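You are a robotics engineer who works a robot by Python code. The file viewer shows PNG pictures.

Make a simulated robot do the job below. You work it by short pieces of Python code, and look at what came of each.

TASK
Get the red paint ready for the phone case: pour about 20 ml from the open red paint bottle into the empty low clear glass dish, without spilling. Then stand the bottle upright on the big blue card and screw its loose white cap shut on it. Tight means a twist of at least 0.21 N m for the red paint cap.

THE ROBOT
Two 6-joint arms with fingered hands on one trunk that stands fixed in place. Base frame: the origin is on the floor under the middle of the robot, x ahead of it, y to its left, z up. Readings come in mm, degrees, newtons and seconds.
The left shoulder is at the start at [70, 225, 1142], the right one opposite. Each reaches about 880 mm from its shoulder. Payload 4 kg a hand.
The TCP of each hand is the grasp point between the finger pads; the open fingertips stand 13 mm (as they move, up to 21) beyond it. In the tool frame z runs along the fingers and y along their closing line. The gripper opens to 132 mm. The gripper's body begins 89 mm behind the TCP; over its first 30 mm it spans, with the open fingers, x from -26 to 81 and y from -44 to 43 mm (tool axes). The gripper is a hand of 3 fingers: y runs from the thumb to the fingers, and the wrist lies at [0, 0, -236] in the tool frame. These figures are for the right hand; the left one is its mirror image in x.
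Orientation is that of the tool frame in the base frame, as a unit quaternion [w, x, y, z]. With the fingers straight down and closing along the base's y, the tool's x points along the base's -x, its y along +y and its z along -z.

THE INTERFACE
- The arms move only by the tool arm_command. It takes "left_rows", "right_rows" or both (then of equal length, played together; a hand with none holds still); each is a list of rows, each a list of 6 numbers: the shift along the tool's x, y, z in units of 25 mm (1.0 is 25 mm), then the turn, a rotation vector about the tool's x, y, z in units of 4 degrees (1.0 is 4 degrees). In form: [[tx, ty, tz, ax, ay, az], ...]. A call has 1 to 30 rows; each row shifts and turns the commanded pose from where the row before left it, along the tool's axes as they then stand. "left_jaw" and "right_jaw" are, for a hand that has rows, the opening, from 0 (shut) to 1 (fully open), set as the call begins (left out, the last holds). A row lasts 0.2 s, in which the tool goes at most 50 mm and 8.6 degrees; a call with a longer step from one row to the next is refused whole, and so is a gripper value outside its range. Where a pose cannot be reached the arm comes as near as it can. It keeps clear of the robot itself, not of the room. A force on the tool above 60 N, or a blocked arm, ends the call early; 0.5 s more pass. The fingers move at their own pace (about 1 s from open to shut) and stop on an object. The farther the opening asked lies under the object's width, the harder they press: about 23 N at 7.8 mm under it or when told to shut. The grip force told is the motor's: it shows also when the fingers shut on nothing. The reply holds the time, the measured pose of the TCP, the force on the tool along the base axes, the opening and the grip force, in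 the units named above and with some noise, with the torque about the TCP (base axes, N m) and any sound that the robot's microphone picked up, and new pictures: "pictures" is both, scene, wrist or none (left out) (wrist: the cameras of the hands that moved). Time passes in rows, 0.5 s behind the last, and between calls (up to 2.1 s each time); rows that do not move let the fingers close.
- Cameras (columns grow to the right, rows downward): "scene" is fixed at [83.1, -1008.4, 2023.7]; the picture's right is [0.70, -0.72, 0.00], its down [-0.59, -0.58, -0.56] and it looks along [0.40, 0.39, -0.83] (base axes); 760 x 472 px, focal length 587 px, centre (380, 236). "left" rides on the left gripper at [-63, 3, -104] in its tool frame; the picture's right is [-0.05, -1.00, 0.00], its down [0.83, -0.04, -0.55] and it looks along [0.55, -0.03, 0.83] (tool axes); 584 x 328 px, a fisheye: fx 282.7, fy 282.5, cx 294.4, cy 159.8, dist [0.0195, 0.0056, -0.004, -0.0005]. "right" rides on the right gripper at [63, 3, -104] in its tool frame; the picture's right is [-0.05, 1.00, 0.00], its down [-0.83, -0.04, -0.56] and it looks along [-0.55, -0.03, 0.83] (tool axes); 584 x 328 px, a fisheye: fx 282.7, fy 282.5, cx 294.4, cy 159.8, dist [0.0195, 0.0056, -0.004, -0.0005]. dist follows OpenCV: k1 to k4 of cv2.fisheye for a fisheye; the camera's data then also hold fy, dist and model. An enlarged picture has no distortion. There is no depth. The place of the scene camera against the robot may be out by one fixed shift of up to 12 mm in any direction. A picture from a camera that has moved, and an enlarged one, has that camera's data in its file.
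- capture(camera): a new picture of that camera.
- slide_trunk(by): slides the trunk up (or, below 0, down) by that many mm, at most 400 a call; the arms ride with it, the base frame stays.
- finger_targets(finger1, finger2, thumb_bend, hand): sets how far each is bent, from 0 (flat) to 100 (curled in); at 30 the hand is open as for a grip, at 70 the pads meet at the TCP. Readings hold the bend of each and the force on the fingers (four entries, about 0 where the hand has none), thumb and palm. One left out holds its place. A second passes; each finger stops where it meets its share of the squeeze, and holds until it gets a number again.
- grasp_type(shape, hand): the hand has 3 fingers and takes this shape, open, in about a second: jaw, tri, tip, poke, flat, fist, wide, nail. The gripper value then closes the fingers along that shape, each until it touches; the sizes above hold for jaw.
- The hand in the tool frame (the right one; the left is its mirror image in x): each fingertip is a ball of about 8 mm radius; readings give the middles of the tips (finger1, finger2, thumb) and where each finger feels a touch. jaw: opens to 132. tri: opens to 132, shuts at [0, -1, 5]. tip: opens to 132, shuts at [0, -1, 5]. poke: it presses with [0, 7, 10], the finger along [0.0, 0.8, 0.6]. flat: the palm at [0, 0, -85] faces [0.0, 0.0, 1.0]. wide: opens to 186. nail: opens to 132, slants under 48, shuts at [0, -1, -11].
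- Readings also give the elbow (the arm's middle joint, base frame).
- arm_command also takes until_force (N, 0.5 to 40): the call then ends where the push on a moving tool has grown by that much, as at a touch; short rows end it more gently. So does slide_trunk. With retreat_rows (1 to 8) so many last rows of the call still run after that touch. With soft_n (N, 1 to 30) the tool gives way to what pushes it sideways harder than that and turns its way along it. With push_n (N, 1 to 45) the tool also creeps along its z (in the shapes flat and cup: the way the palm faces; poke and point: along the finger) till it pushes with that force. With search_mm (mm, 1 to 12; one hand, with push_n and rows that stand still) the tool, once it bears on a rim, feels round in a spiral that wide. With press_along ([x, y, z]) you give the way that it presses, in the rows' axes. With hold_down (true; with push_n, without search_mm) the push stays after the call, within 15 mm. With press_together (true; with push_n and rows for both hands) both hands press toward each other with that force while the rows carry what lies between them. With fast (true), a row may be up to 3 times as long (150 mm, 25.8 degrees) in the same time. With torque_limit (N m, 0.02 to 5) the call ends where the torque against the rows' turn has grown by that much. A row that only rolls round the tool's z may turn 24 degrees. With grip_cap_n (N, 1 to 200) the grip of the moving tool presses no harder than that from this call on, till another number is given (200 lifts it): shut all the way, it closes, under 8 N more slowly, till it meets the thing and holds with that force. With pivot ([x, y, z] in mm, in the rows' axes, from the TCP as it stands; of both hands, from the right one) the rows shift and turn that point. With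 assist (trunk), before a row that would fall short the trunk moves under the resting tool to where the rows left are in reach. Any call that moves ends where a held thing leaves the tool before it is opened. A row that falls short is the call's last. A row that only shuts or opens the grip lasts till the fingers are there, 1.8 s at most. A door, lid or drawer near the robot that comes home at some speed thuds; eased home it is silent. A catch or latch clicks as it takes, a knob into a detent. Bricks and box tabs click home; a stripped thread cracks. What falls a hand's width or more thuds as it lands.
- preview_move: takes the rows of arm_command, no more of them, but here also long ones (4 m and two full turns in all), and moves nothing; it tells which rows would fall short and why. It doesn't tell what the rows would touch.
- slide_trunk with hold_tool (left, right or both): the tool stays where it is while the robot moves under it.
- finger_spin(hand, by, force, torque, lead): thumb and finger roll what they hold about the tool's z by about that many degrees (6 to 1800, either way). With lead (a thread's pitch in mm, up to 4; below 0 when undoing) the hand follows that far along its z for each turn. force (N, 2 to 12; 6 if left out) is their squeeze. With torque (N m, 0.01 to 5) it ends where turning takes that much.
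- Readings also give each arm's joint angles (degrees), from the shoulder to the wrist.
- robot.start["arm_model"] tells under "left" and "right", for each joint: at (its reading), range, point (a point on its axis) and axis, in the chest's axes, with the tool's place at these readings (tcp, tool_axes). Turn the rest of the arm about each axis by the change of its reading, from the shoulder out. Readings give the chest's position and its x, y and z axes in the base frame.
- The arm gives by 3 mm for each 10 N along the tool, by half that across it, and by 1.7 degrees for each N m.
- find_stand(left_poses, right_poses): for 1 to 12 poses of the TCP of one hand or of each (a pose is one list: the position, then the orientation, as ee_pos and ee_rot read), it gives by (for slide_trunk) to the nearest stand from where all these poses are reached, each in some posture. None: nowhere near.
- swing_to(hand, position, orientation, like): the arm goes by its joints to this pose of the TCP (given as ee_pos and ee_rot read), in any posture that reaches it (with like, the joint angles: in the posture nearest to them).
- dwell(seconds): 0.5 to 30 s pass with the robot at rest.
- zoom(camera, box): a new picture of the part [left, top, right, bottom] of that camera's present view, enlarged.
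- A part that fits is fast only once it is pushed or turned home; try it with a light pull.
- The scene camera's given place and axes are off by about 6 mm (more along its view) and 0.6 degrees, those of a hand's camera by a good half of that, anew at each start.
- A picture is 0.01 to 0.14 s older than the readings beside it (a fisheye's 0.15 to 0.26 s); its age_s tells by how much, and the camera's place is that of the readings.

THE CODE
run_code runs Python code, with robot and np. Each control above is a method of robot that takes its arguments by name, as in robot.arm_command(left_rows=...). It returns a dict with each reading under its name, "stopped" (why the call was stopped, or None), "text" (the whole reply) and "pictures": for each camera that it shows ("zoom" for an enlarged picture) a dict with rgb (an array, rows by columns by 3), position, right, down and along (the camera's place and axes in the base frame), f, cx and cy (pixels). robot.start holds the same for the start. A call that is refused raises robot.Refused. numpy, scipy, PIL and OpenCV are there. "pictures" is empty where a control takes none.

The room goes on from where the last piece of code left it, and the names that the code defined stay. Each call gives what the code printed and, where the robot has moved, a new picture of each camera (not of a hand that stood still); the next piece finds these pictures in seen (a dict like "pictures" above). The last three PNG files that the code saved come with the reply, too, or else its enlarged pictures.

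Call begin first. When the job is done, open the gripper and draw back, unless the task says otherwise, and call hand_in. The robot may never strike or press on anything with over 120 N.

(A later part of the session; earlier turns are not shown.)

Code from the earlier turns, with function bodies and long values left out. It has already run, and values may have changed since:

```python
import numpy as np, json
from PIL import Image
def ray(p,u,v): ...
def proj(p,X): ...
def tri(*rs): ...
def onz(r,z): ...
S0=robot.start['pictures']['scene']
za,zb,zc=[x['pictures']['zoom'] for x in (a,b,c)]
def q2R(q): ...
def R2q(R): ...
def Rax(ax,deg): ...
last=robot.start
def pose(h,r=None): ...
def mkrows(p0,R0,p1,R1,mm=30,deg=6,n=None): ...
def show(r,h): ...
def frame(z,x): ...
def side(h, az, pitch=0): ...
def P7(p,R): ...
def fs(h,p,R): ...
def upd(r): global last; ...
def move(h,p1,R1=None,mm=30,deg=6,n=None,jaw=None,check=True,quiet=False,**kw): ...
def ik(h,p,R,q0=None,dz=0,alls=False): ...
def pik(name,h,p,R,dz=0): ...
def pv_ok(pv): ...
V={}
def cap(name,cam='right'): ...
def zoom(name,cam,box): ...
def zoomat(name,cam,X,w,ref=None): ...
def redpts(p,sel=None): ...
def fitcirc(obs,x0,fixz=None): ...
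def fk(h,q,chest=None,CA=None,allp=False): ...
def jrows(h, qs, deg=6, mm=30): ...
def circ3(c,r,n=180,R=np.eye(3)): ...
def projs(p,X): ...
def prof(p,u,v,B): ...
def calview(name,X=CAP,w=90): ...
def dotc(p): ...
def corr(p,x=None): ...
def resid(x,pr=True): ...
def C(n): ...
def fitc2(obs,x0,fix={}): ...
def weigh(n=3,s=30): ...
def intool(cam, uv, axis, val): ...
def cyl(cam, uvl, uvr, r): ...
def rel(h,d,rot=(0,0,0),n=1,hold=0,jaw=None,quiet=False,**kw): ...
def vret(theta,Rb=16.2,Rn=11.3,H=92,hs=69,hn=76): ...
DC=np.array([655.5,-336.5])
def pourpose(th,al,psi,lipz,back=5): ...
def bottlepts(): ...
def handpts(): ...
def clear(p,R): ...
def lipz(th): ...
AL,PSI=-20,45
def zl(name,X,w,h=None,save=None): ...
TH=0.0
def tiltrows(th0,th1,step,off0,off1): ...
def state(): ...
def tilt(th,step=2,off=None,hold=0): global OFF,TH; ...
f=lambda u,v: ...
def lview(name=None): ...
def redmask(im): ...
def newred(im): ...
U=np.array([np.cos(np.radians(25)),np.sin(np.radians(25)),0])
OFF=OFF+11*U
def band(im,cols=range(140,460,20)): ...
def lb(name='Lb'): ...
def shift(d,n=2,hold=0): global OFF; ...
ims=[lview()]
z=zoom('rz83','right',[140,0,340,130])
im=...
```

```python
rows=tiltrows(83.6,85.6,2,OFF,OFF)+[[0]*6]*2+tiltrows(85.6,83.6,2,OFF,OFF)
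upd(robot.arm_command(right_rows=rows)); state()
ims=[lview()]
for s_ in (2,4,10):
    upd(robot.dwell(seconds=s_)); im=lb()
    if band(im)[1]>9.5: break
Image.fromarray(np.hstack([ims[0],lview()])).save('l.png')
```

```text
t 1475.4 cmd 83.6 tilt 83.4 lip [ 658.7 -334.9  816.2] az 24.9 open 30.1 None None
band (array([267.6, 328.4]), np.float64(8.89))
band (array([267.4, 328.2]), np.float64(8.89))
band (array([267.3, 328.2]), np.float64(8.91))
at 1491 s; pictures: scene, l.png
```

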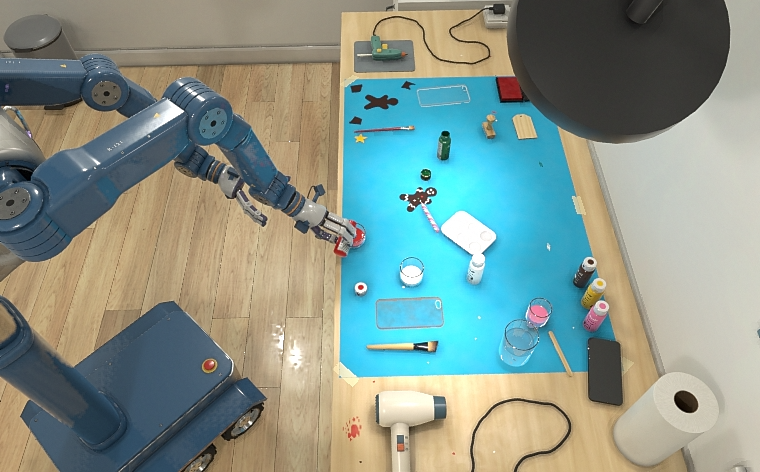

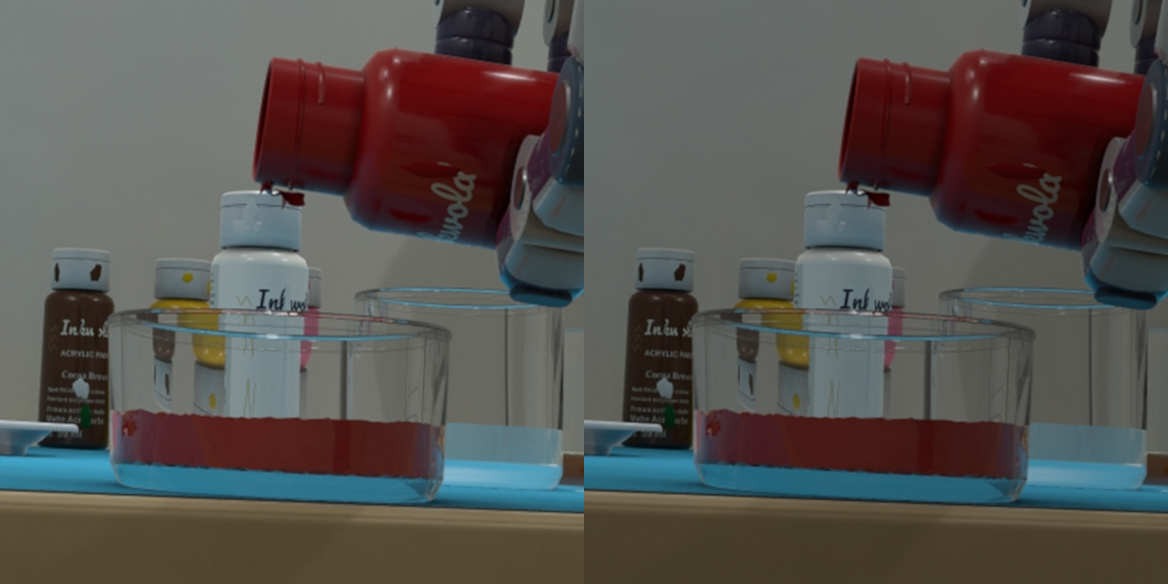

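```python
shift([0,0,9],2); shift([0,0,-9],2)
ims=[lview()]
for s_ in (2,4,10):
    upd(robot.dwell(seconds=s_)); im=lb()
    if band(im)[1]>9.5: break
Image.fromarray(np.hstack([ims[0],lview()])).save('l.png')
```

```text
t 1492.2 cmd 83.6 tilt 83.4 lip [ 658.2 -334.5  825.2] az 24.9 open 30.1 None None
t 1493.0 cmd 83.6 tilt 83.5 lip [ 661.6 -333.5  815.7] az 25.0 open 30.1 None None
band (array([267.5, 328.3]), np.float64(8.89))
band (array([267.3, 327.9]), np.float64(8.87))
band (array([267.6, 328.5]), np.float64(8.9))
at 1509 s; pictures: scene, l.png
```

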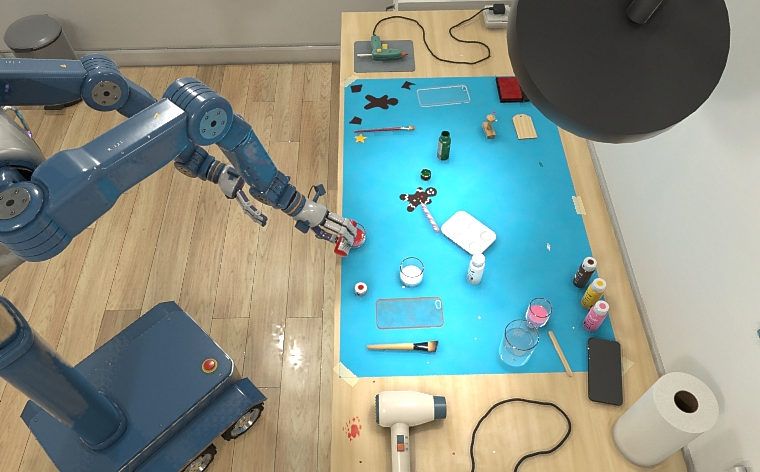

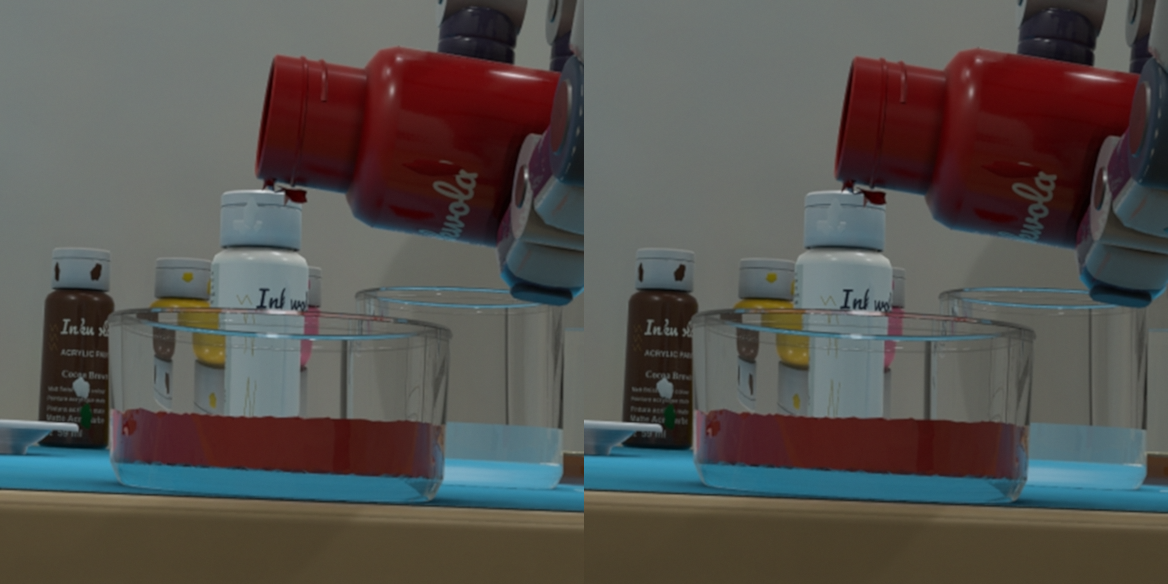

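```python
rows=tiltrows(83.6,87,2,OFF,OFF)+[[0]*6]*1+tiltrows(87,83.6,2,OFF,OFF)
upd(robot.arm_command(right_rows=rows)); state()
ims=[lview()]
for s_ in (1,3,6):
    upd(robot.dwell(seconds=s_)); im=lb()
    if band(im)[1]>9.5: break
Image.fromarray(np.hstack([ims[0],lview()])).save('l.png')
```

```text
t 1510.5 cmd 83.6 tilt 83.5 lip [ 660.4 -333.   816.7] az 25.0 open 30.1 None None
band (array([267.3, 328.1]), np.float64(8.88))
band (array([267.2, 328.1]), np.float64(8.9))
band (array([267.4, 328. ]), np.float64(8.86))
at 1520 s; pictures: scene, l.png
```

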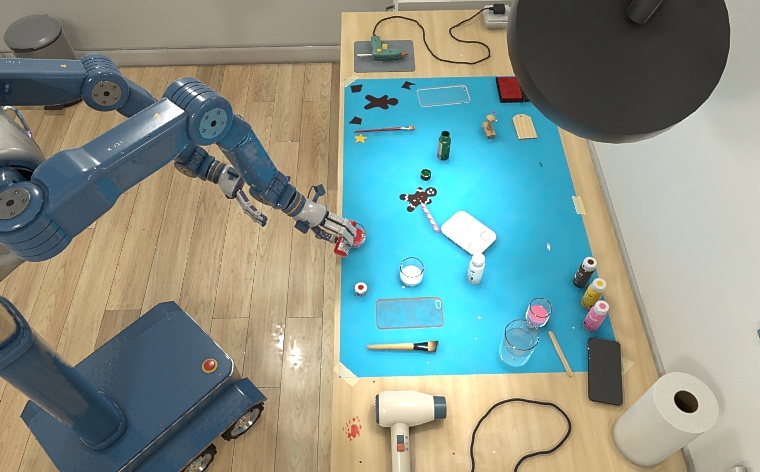

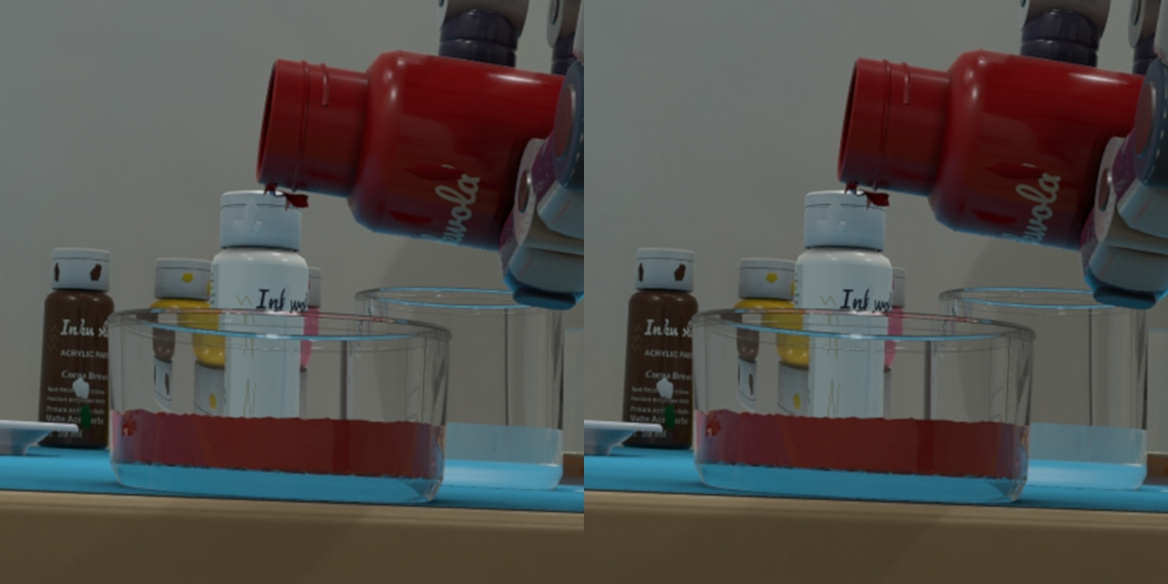

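```python
PL0,RL0=pose('left')
ims=[]
for dz in (25,55,110):
    r=move('left',PL0+[0,0,dz],RL0,mm=10)
    z=zl('Ls%d'%dz,np.r_[DC,770],56); ims.append(z['rgb'][::-1,::-1].copy()); print(z['position'],z['f'])
for i,im in enumerate(ims):
    Image.fromarray(im[60:500]).resize((1168,880),Image.LANCZOS).save('l%d.png'%i)
```

```text
left t 1521.6 pos [ 583.8 -111.2  824.1] z [ 0.401 -0.863 -0.308] x [ 0.135 -0.277  0.951] F [0.4, 0.0, -1.1] T [-0.01, 0.01, -0.02] open 132.2 grip 0.0 J [79.5, -15.9, 0.0, 65.1, -53.8, 61.0, -80.1] stopped None
[530.2  -4.9 795.6] 2178.6
left t 1522.7 pos [ 584.7 -111.9  854.7] z [ 0.399 -0.864 -0.307] x [ 0.133 -0.277  0.952] F [-0.1, 0.4, -0.6] T [-0.03, 0.0, -0.01] open 132.2 grip 0.0 J [85.5, -17.2, 0.0, 72.1, -51.8, 62.6, -80.5] stopped None
[533.2  -6.6 825.3] 2178.6
left t 1525.1 pos [ 582.9 -113.6  908.1] z [ 0.401 -0.862 -0.311] x [ 0.134 -0.281  0.95 ] F [0.3, 0.0, -0.3] T [-0.01, -0.01, -0.01] open 132.2 grip 0.1 J [96.4, -20.3, 0.0, 83.6, -48.2, 65.4, -79.7] stopped None
Traceback (most recent call last):
  File "code54", line 5, in <module>
    z=zl('Ls%d'%dz,np.r_[DC,770],56); ims.append(z['rgb'][::-1,::-1].copy()); print(z['position'],z['f'])
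  File "code37", line 5, in zl
    z=zoom(name,'left',[round(u-w/2),round(v-h/2),round(u+w/2),round(v+h/2)])
  File "code8", line 8, in zoom
    r=robot.zoom(camera=cam,box=[float(x) for x in box]); V[name]=r['pictures']['zoom']; return V[name]
Refused: -34.0 is not a number from 0 to 328
at 1525 s; pictures: scene, left, 422_zoom.png, 426_zoom.png
```

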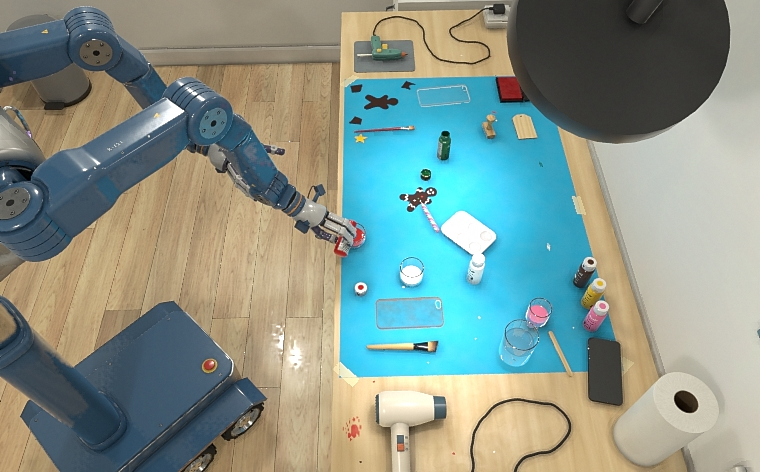

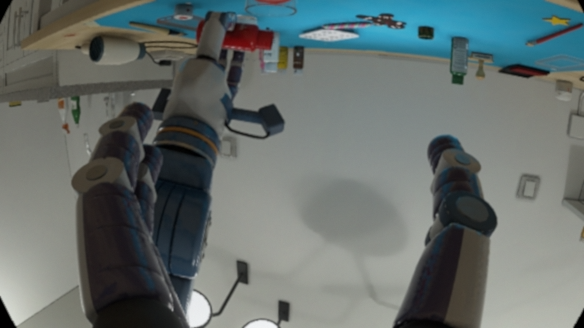

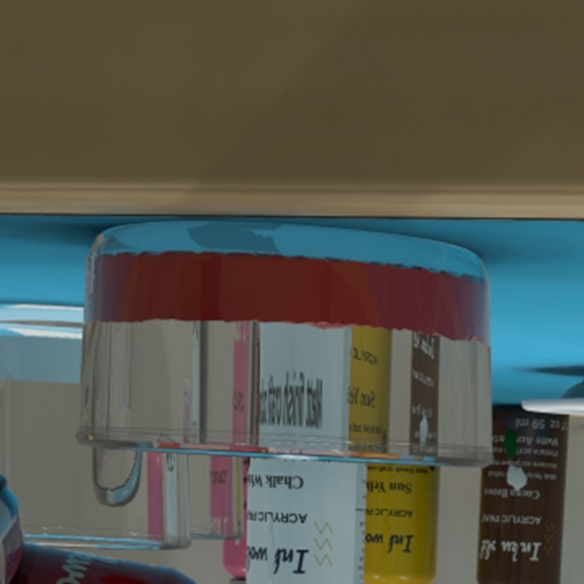

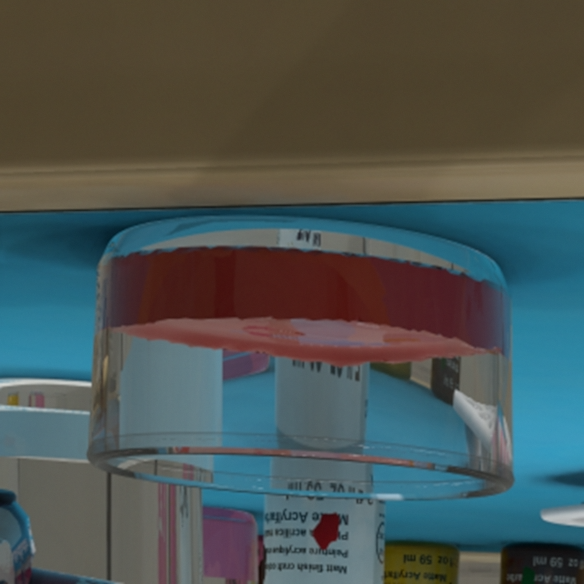

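```python
RL2=side('left',-65,30)@Rax([0,0,1],180)
r=move('left',PL0+[0,5,55],RL2,mm=10,deg=3)
z=zl('Ls2',np.r_[DC,770],56); print(z['position'],z['f'])
Image.fromarray(z['rgb'][::-1,::-1][100:420]).resize((1460,800),Image.LANCZOS).save('l1.png')
Image.fromarray(V['Ls55']['rgb'][::-1,::-1][70:390]).resize((1460,800),Image.LANCZOS).save('l0.png')
z=zoom('rz84','right',[160,0,290,110]); Image.fromarray(z['rgb']).resize((1168,1168),Image.LANCZOS).save('r.png')
```

```text
left t 1526.7 pos [ 584.9 -106.3  855.2] z [ 0.362 -0.786 -0.501] x [ 0.208 -0.456  0.866] F [-0.6, -0.2, 0.4] T [-0.02, 0.03, -0.04] open 132.2 grip 0.1 J [93.9, -20.5, 0.0, 78.5, -52.4, 51.3, -76.5] stopped None
[530.5   3.1 852.1] 2178.6
at 1527 s; pictures: scene, left, l1.png, l0.png, r.png
```

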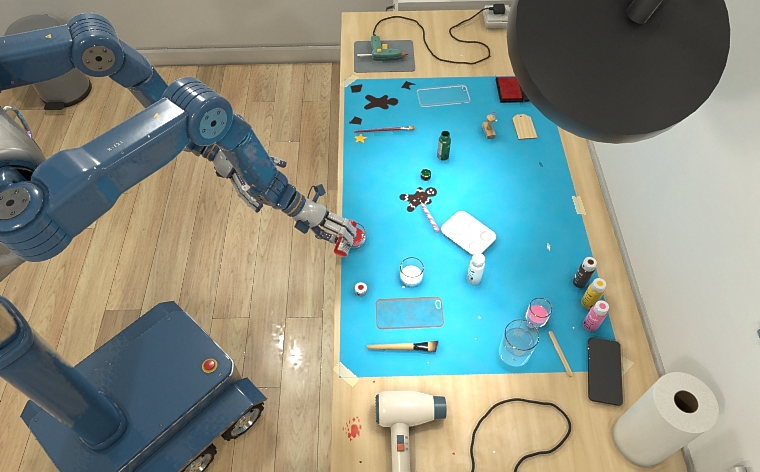

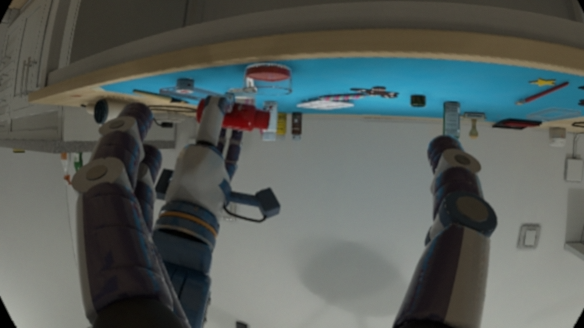

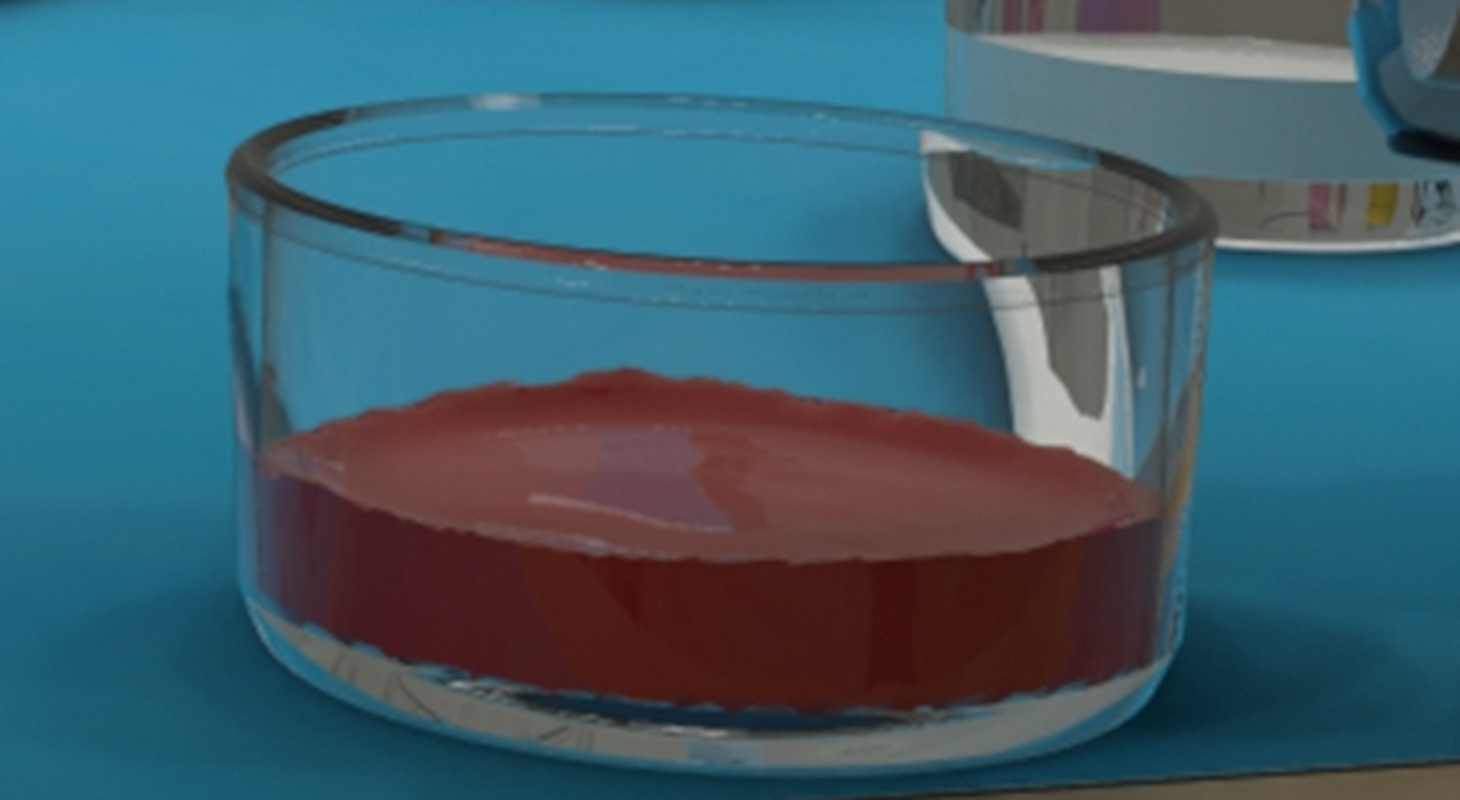

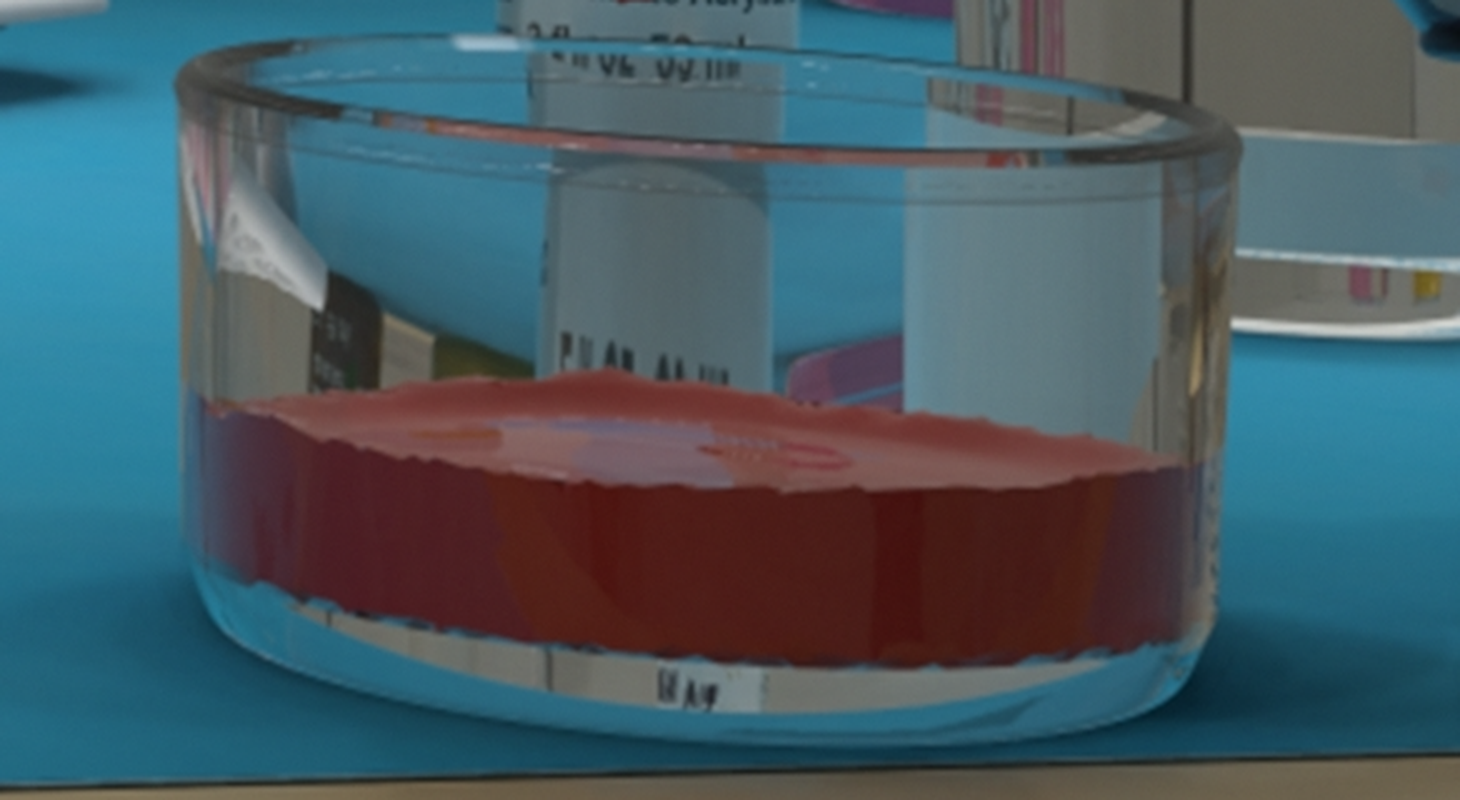

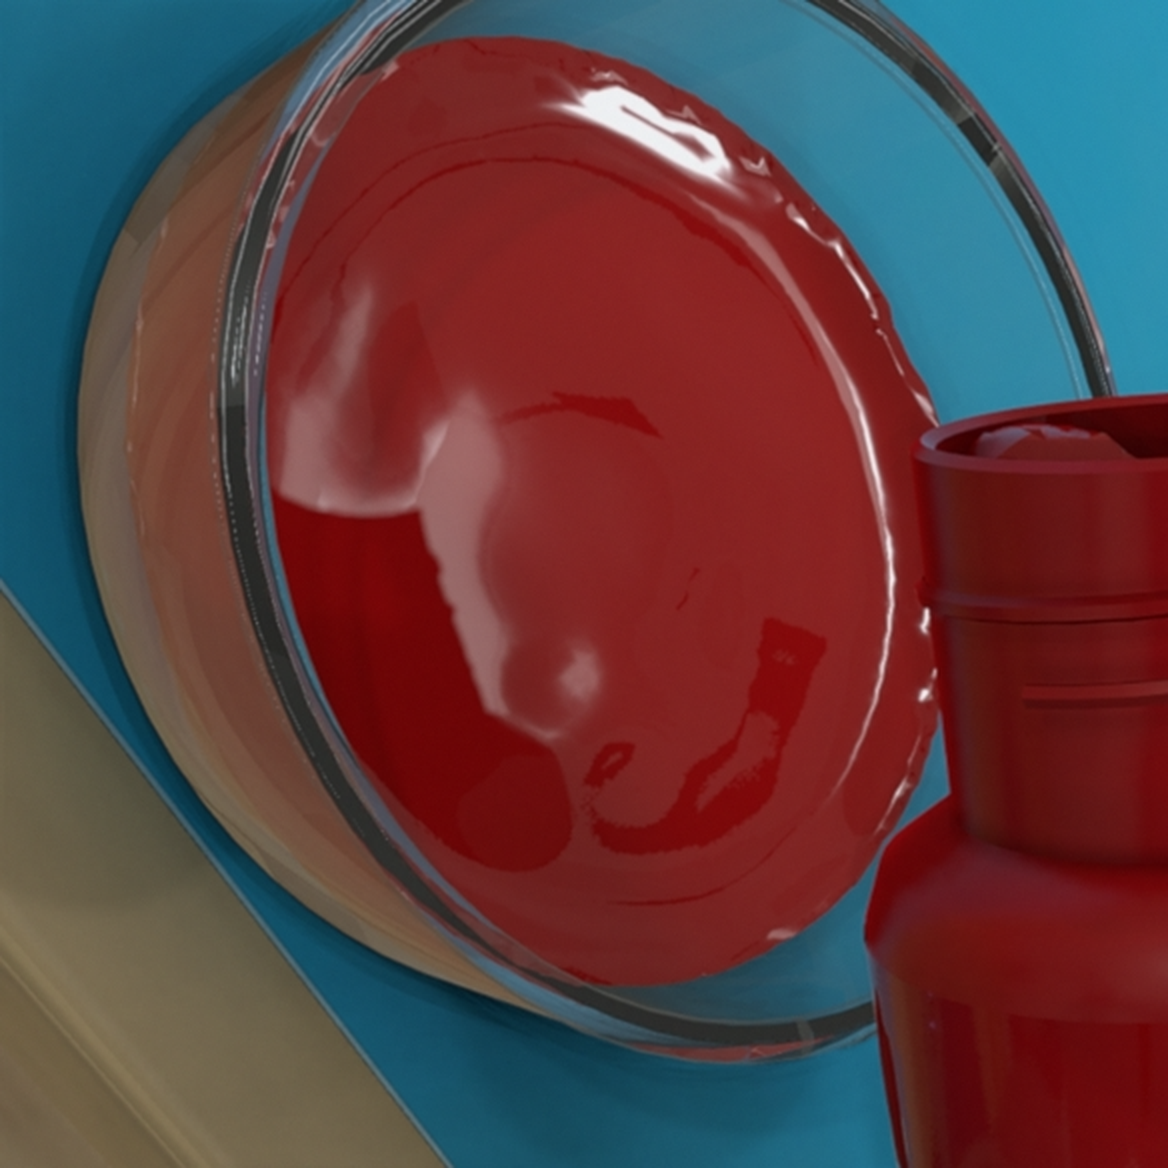

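```python
r=move('left',PL0,RL0,mm=10,deg=3)
for th in (80,70,60,45,30,15,0):
    p,R,_=pourpose(th,AL,PSI,lipz(th)); print(th,clear(p+OFF+[0,0,8],R))
ims=[]
r=tilt(70,2,off=OFF+[0,0,8]); ims.append(lview())
upd(robot.dwell(seconds=4)); ims.append(lview())
Image.fromarray(np.hstack(ims)).save('l.png')
```

```text
left t 1528.5 pos [ 583.  -110.4  800. ] z [ 0.4   -0.864 -0.307] x [ 0.136 -0.275  0.952] F [-0.5, -0.5, 0.1] T [0.0, 0.01, -0.02] open 132.2 grip 0.1 J [74.0, -14.8, 0.0, 57.8, -56.2, 59.3, -78.5] stopped None
80 [45.0, 22.0, 41.0, 13.0]
70 [39.0, 22.0, 41.0, 11.0]
60 [37.0, 25.0, 46.0, 14.0]
45 [41.0, 25.0, 59.0, 26.0]
30 [47.0, 15.0, 71.0, 39.0]
15 [52.0, 21.0, 77.0, 44.0]
0 [62.0, 30.0, 80.0, 48.0]
t 1530.1 cmd 70 tilt 69.7 lip [ 662.2 -333.3  834.7] az 25.1 open 30.1 None None
at 1535 s; pictures: scene, right, left, l.png
```

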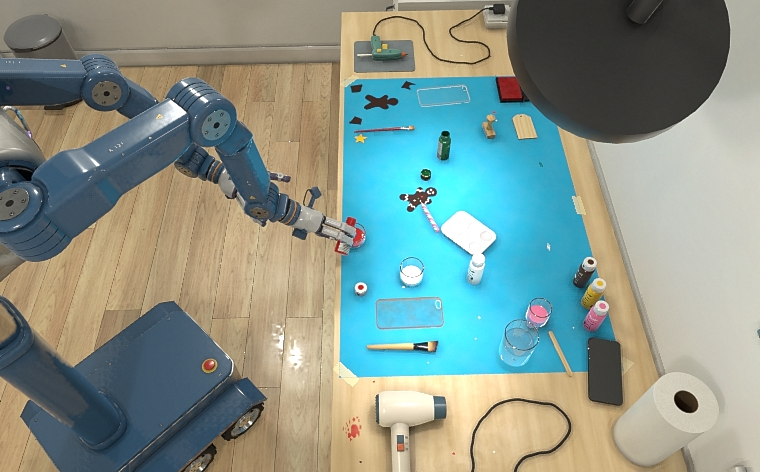

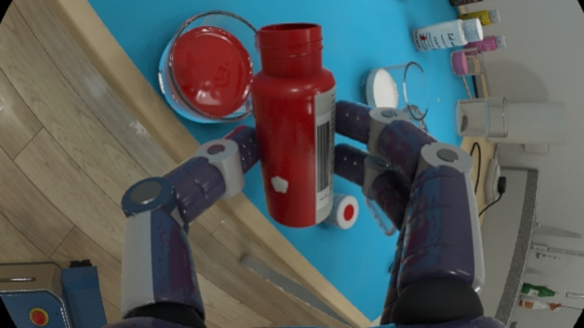

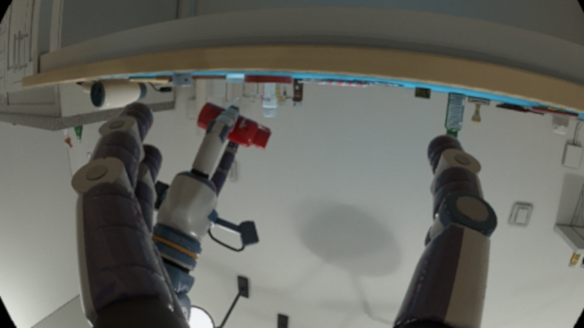

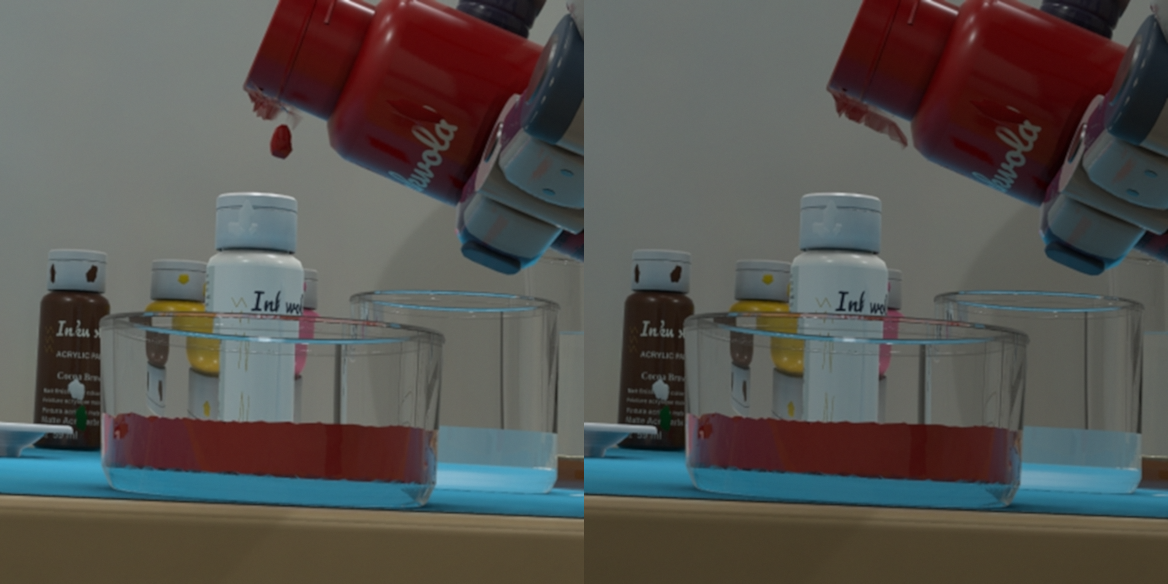

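```python
upd(robot.dwell(seconds=8)); ims=[lview()]
r=tilt(0,4,off=np.r_[(5*U)[:2],8])
upd(robot.dwell(seconds=10))
z=zl('L5',np.r_[DC,840],150); ims.append(z['rgb'][::-1,::-1])
W5=weigh(6)
Image.fromarray(np.hstack(ims)).save('l.png')
z=zoom('m2','right',[200,0,390,240]); Image.fromarray(z['rgb']).save('r.png')
```

```text
t 1547.1 cmd 0 tilt 0.3 lip [ 633.7 -336.5  911.9] az 151.5 open 30.1 None None
Fz [-0.48 -0.49 -0.55 -0.56 -0.48 -0.47] mean [ 0.005  0.01  -0.505]
at 1737 s; pictures: scene, right, l.png, r.png
```

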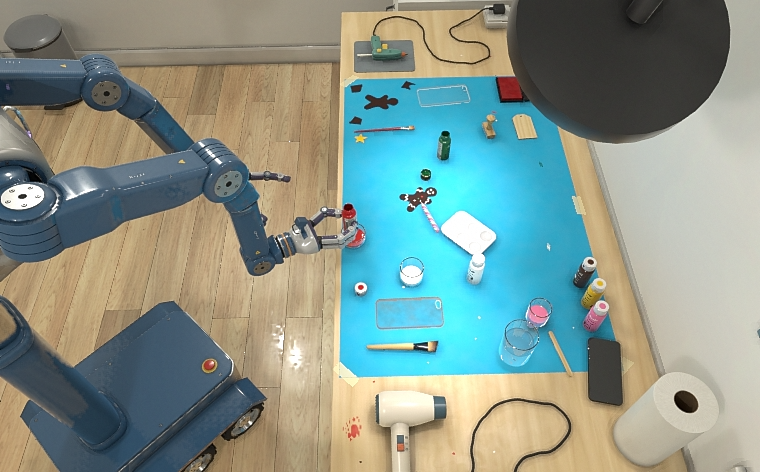

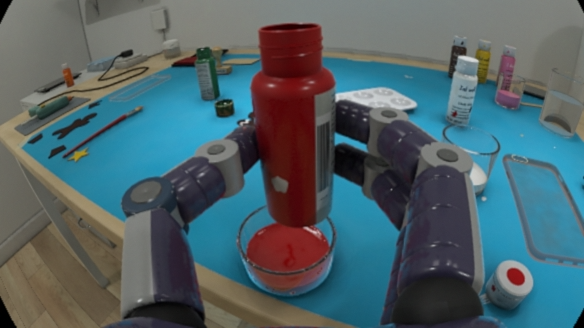

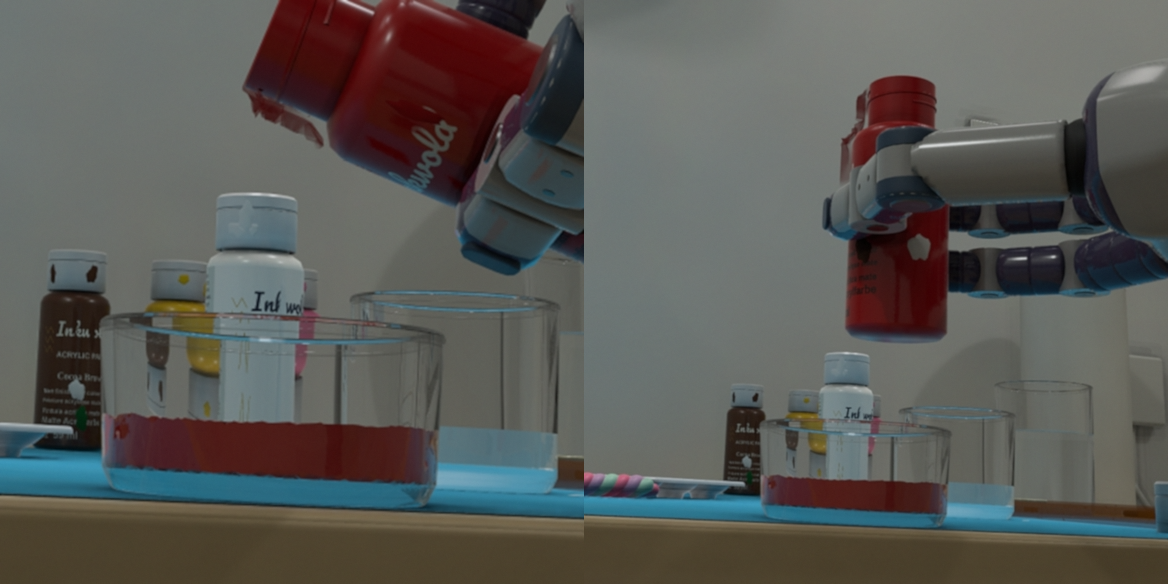

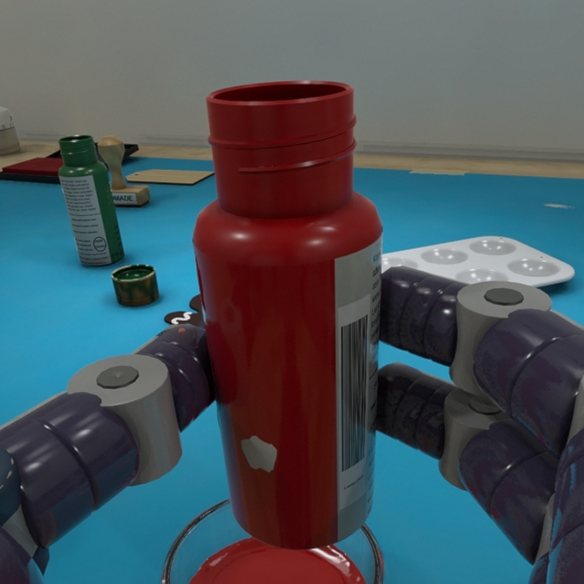

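```python
ce=corr(V['d'])
print('case',[onz(ray(ce,*uv),760).round() for uv in [(152,120),(212,113)]],'card edge',[onz(ray(C('b'),*uv),757).round() for uv in []])
SO=np.array([558.2,-458.6,779.7])-onz(ray(zb,265,324),779.7)
for nm,uv in dict(case1=(377,299),case2=(377,328),brush=(367,347),edge1=(341,290),edge2=(340,340)).items(): print(nm,(onz(ray(S0,*uv),757)+SO).round())
BP=np.array([497,-513.])
RP=side('right',-45,0)
for j in (135,45,-45,-135): pik('top%d'%j,'right',np.r_[BP,850],side('right',j,90))
pt=np.r_[BP,0]-RP@np.array([0,1.7,2.5]); 
r=move('right',(570,-430,865),side('right',-35,0),mm=12,deg=3)
r=move('right',np.r_[pt[:2],860],RP,mm=12,deg=3)
r=move('right',np.r_[pt[:2],818],RP,mm=8,deg=3)
z=zl('L6',np.r_[BP,800],100,save='l.png')
```

```text
case [array([ 516., -559.,  760.]), array([ 568., -502.,  760.])] card edge []
case1 [ 572. -500.  757.]
case2 [ 516. -554.  757.]
brush [ 466. -571.  757.]
edge1 [ 528. -420.  757.]
edge2 [ 434. -514.  757.]
top135 0 [([112, 44, 0, 79, -30, -30, -60], [325.0, -450.0, 1347.0]), ([112, 44, 0, 79, 150, 30, 120], [325.0, -450.0, 1347.0])]
top45 0 [([112, 44, 0, 79, 150, 30, -150], [325.0, -450.0, 1347.0]), ([112, 44, 0, 79, -30, -30, 30], [325.0, -450.0, 1347.0])]
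top-45 0 [([112, 44, 0, 79, -30, -30, 120], [325.0, -450.0, 1347.0]), ([112, 44, 0, 79, 150, 30, -60], [325.0, -450.0, 1347.0])]
top-135 0 [([112, 44, 0, 79, 150, 30, 30], [325.0, -450.0, 1347.0]), ([112, 44, 0, 79, -30, -30, -150], [325.0, -450.0, 1347.0])]
right t 1740.0 pos [ 569.9 -429.2  866.1] z [ 0.818 -0.576 -0.001] x [-0.001 -0.004  1.   ] F [1.0, 0.9, -0.4] T [-0.03, 0.01, -0.02] open 30.1 grip 13.6 J [77.2, 10.3, 0.0, 84.7, 25.4, 96.5, 96.1] stopped None
right t 1743.0 pos [ 495.7 -508.6  858.8] z [ 0.707 -0.707  0.002] x [-0.003 -0.     1.   ] F [0.1, 0.1, 0.1] T [-0.01, -0.02, -0.02] open 30.1 grip 13.5 J [74.3, 18.6, 0.0, 87.3, 27.4, 99.6, 101.0] stopped None
right t 1745.0 pos [ 498.2 -511.7  819.4] z [ 0.705 -0.709  0.005] x [-0.006  0.001  1.   ] F [-0.5, -0.9, 0.4] T [-0.01, 0.0, 0.0] open 30.1 grip 13.8 J [66.6, 16.2, 0.0, 76.4, 30.2, 95.6, 101.0] stopped None
at 1746 s; pictures: scene, right, l.png
```

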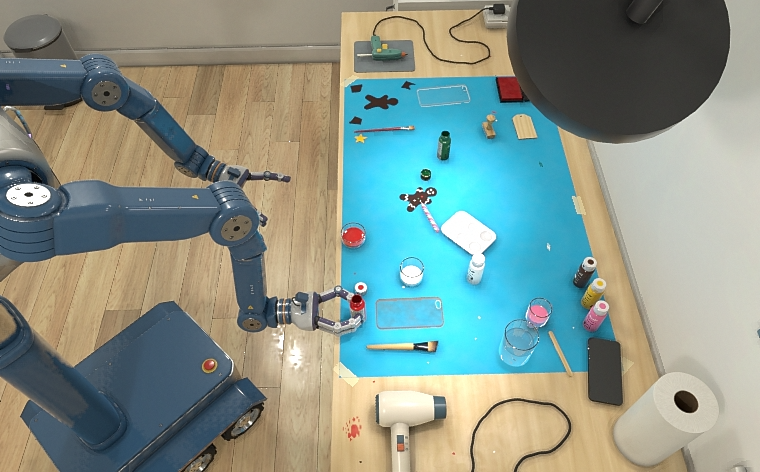

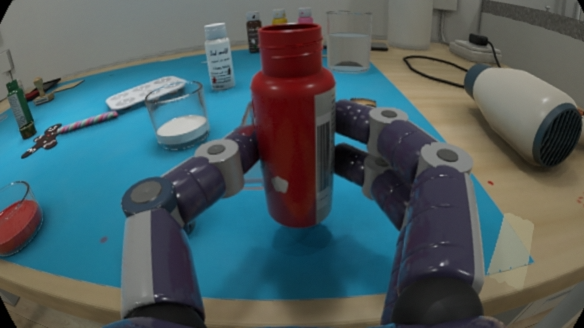

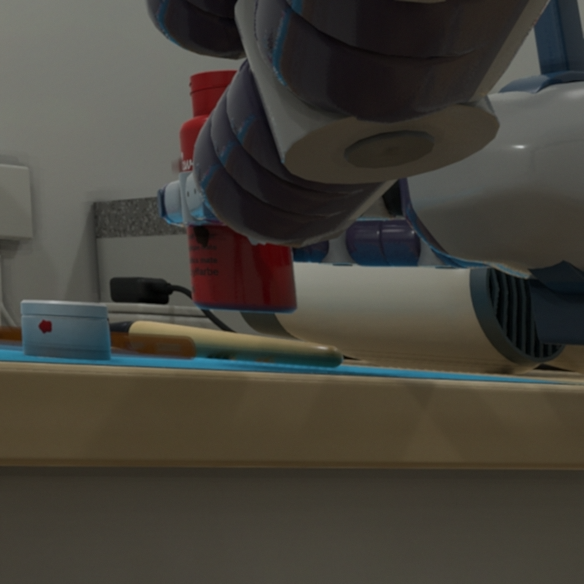

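```python
z=zoom('spot','right',[70,205,140,275]); Image.fromarray(z['rgb']).save('r.png')
z=zoom('s5','scene',[325,215,405,335]); Image.fromarray(z['rgb']).save('s.png')
r=rel('right',(-8,0,0),n=4)
r=rel('right',(-20,0,0),n=25,until_force=3)
print(r['text'].split('\n')[0:3])
d=upd(robot.dwell(seconds=2)); print(d['right_mean force'],d['right_ee_pos'])
```

```text
right t 1746.7 pos [ 498.1 -511.2  811.1] z [ 0.707 -0.707  0.005] x [-0.006  0.001  1.   ] F [-0.2, -1.7, -0.3] T [0.01, 0.06, 0.02] open 30.1 grip 14.1 J [65.0, 15.7, 0.0, 74.0, 30.8, 94.7, 100.8] stopped None
right t 1751.2 pos [ 497.6 -512.5  800.9] z [ 0.707 -0.707  0.003] x [-0.004  0.     1.   ] F [0.0, 0.3, 0.2] T [-0.02, -0.02, -0.01] open 30.1 grip 13.8 J [62.6, 15.2, 0.0, 70.5, 31.4, 93.4, 100.5] stopped stopped in row 18 (right hand): the force on the tool changed by as much as was asked; the commanded pose now lies on the row's line, as far along as the tool got
['time_s: 1751.2', 'left_ee_pos: [584.5, -112.1, 799.5]', 'left_ee_rot: [0.319, 0.683, -0.433, 0.495]']
[-0.09, -0.12, 0.04] [497.7, -512.5, 800.9]
at 1754 s; pictures: scene, right, r.png, s.png
```

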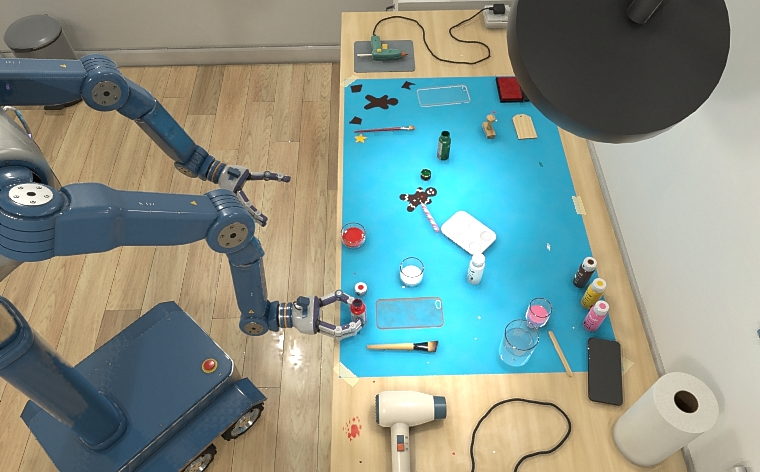

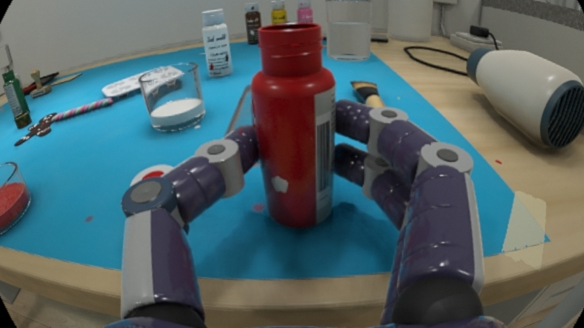

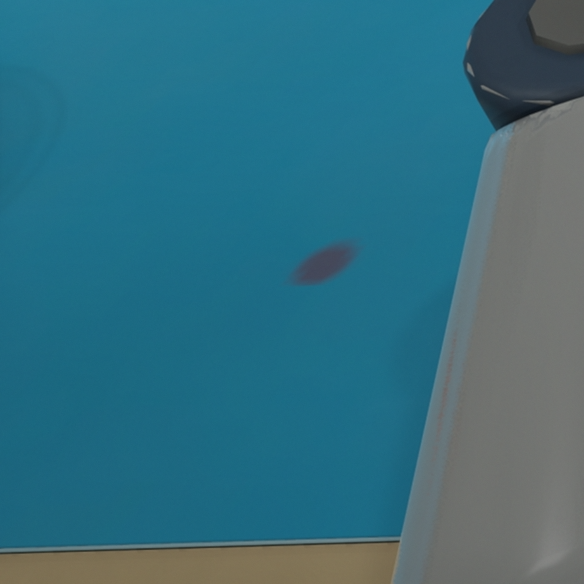

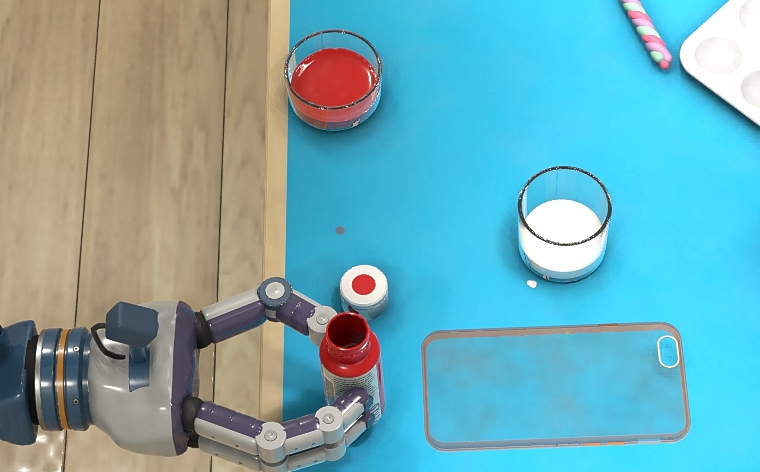

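```python
ZPLACE=pose('right')[0].copy()
r=rel('right',(0,0,0),n=3,jaw=0.32)
r=rel('right',(0,0,0),n=3,jaw=0.5)
r=rel('right',(3,0,-60),n=8)
p=cap('q'); z=zoomat('q_bot','right',np.r_[BP,805],220,p); Image.fromarray(z['rgb']).save('r.png')
```

```text
right t 1754.9 pos [ 497.7 -512.5  800.9] z [ 0.705 -0.709  0.002] x [-0.003 -0.     1.   ] F [-1.5, 0.8, 0.8] T [0.01, -0.02, 0.0] open 43.2 grip 0.1 J [62.6, 15.2, 0.0, 70.4, 31.4, 93.4, 100.5] stopped None
right t 1756.1 pos [ 497.7 -512.5  800.9] z [ 0.705 -0.709  0.005] x [-0.006  0.001  1.   ] F [0.3, 0.9, 0.0] T [0.03, -0.01, 0.01] open 65.4 grip 0.1 J [62.6, 15.2, 0.0, 70.4, 31.4, 93.4, 100.5] stopped None
right t 1758.2 pos [ 455.1 -468.5  804. ] z [ 0.707 -0.707  0.003] x [-0.004  0.     1.   ] F [-0.6, 0.0, 0.5] T [-0.03, 0.0, 0.0] open 65.4 grip 0.2 J [62.8, 10.9, 0.0, 79.9, 36.1, 101.7, 104.7] stopped None
at 1758 s; pictures: scene, right, r.png
```

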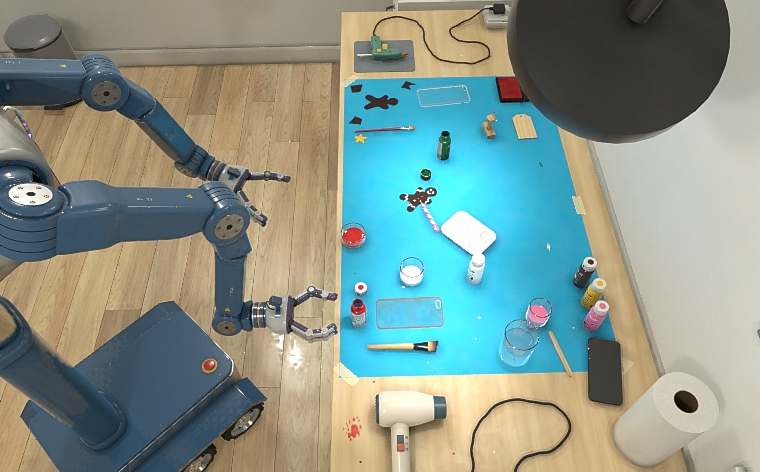

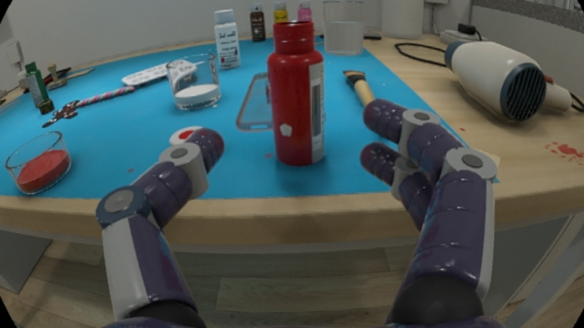

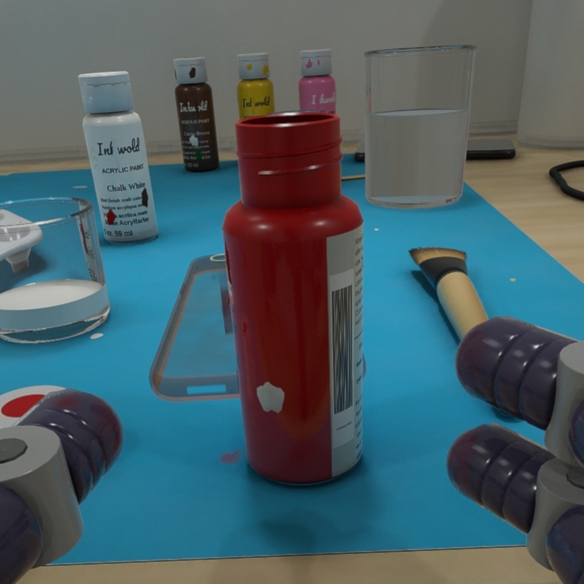

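```python
r=move('right',(450,-460,900),side('right',-45,8),mm=25)
r=move('right',(500,-440,1010),side('right',-40,25),mm=25)
pt=np.array([545,-445,1010.]);R=side('right',45,90)
s=ik('right',pt,R);print(s)
q=[x for x in s if x[5]<0][0]
rows,P=jrows('right',[last['right_joint angles'],q])
print([p.round().tolist() for p,_ in P[::3]])
if min(p[2] for p,_ in P)>950:
    r=upd(robot.swing_to(hand='right',position=pt.tolist(),orientation=R2q(R),like=q.tolist()));show(r,'right')
```

```text
right t 1760.0 pos [ 448.7 -461.6  899.1] z [ 0.702 -0.698 -0.141] x [ 0.102 -0.097  0.99 ] F [0.0, 0.1, -0.4] T [0.01, 0.02, -0.01] open 65.4 grip 0.1 J [85.2, 17.5, 0.0, 111.4, 27.8, 105.3, 103.8] stopped None
right t 1762.2 pos [ 500.1 -439.4 1009.9] z [ 0.691 -0.59  -0.419] x [ 0.319 -0.271  0.908] F [0.0, -0.8, 0.7] T [-0.01, 0.03, -0.01] open 65.4 grip 0.1 J [124.1, 35.9, 0.0, 132.8, 15.8, 83.9, 74.6] stopped None
[array([ 135.939,   37.553,    0.   ,   88.636,  143.271,   45.929, -136.166]), array([135.936,  37.547,   0.   ,  88.631, -36.726, -45.922,  43.838])]
[[503.0, -440.0, 1011.0], [559.0, -405.0, 984.0], [595.0, -371.0, 971.0], [608.0, -353.0, 966.0], [604.0, -354.0, 967.0], [587.0, -377.0, 975.0], [560.0, -420.0, 995.0]]
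right t 1766.0 pos [ 544.7 -444.2 1010. ] z [-0.007  0.006 -1.   ] x [ 0.707  0.707 -0.001] F [-0.1, -0.3, 0.2] T [0.02, -0.04, 0.0] open 65.5 grip 0.1 J [135.4, 37.0, 0.0, 87.4, -35.2, -46.7, 42.7] stopped None
at 1766 s; pictures: scene, right
```

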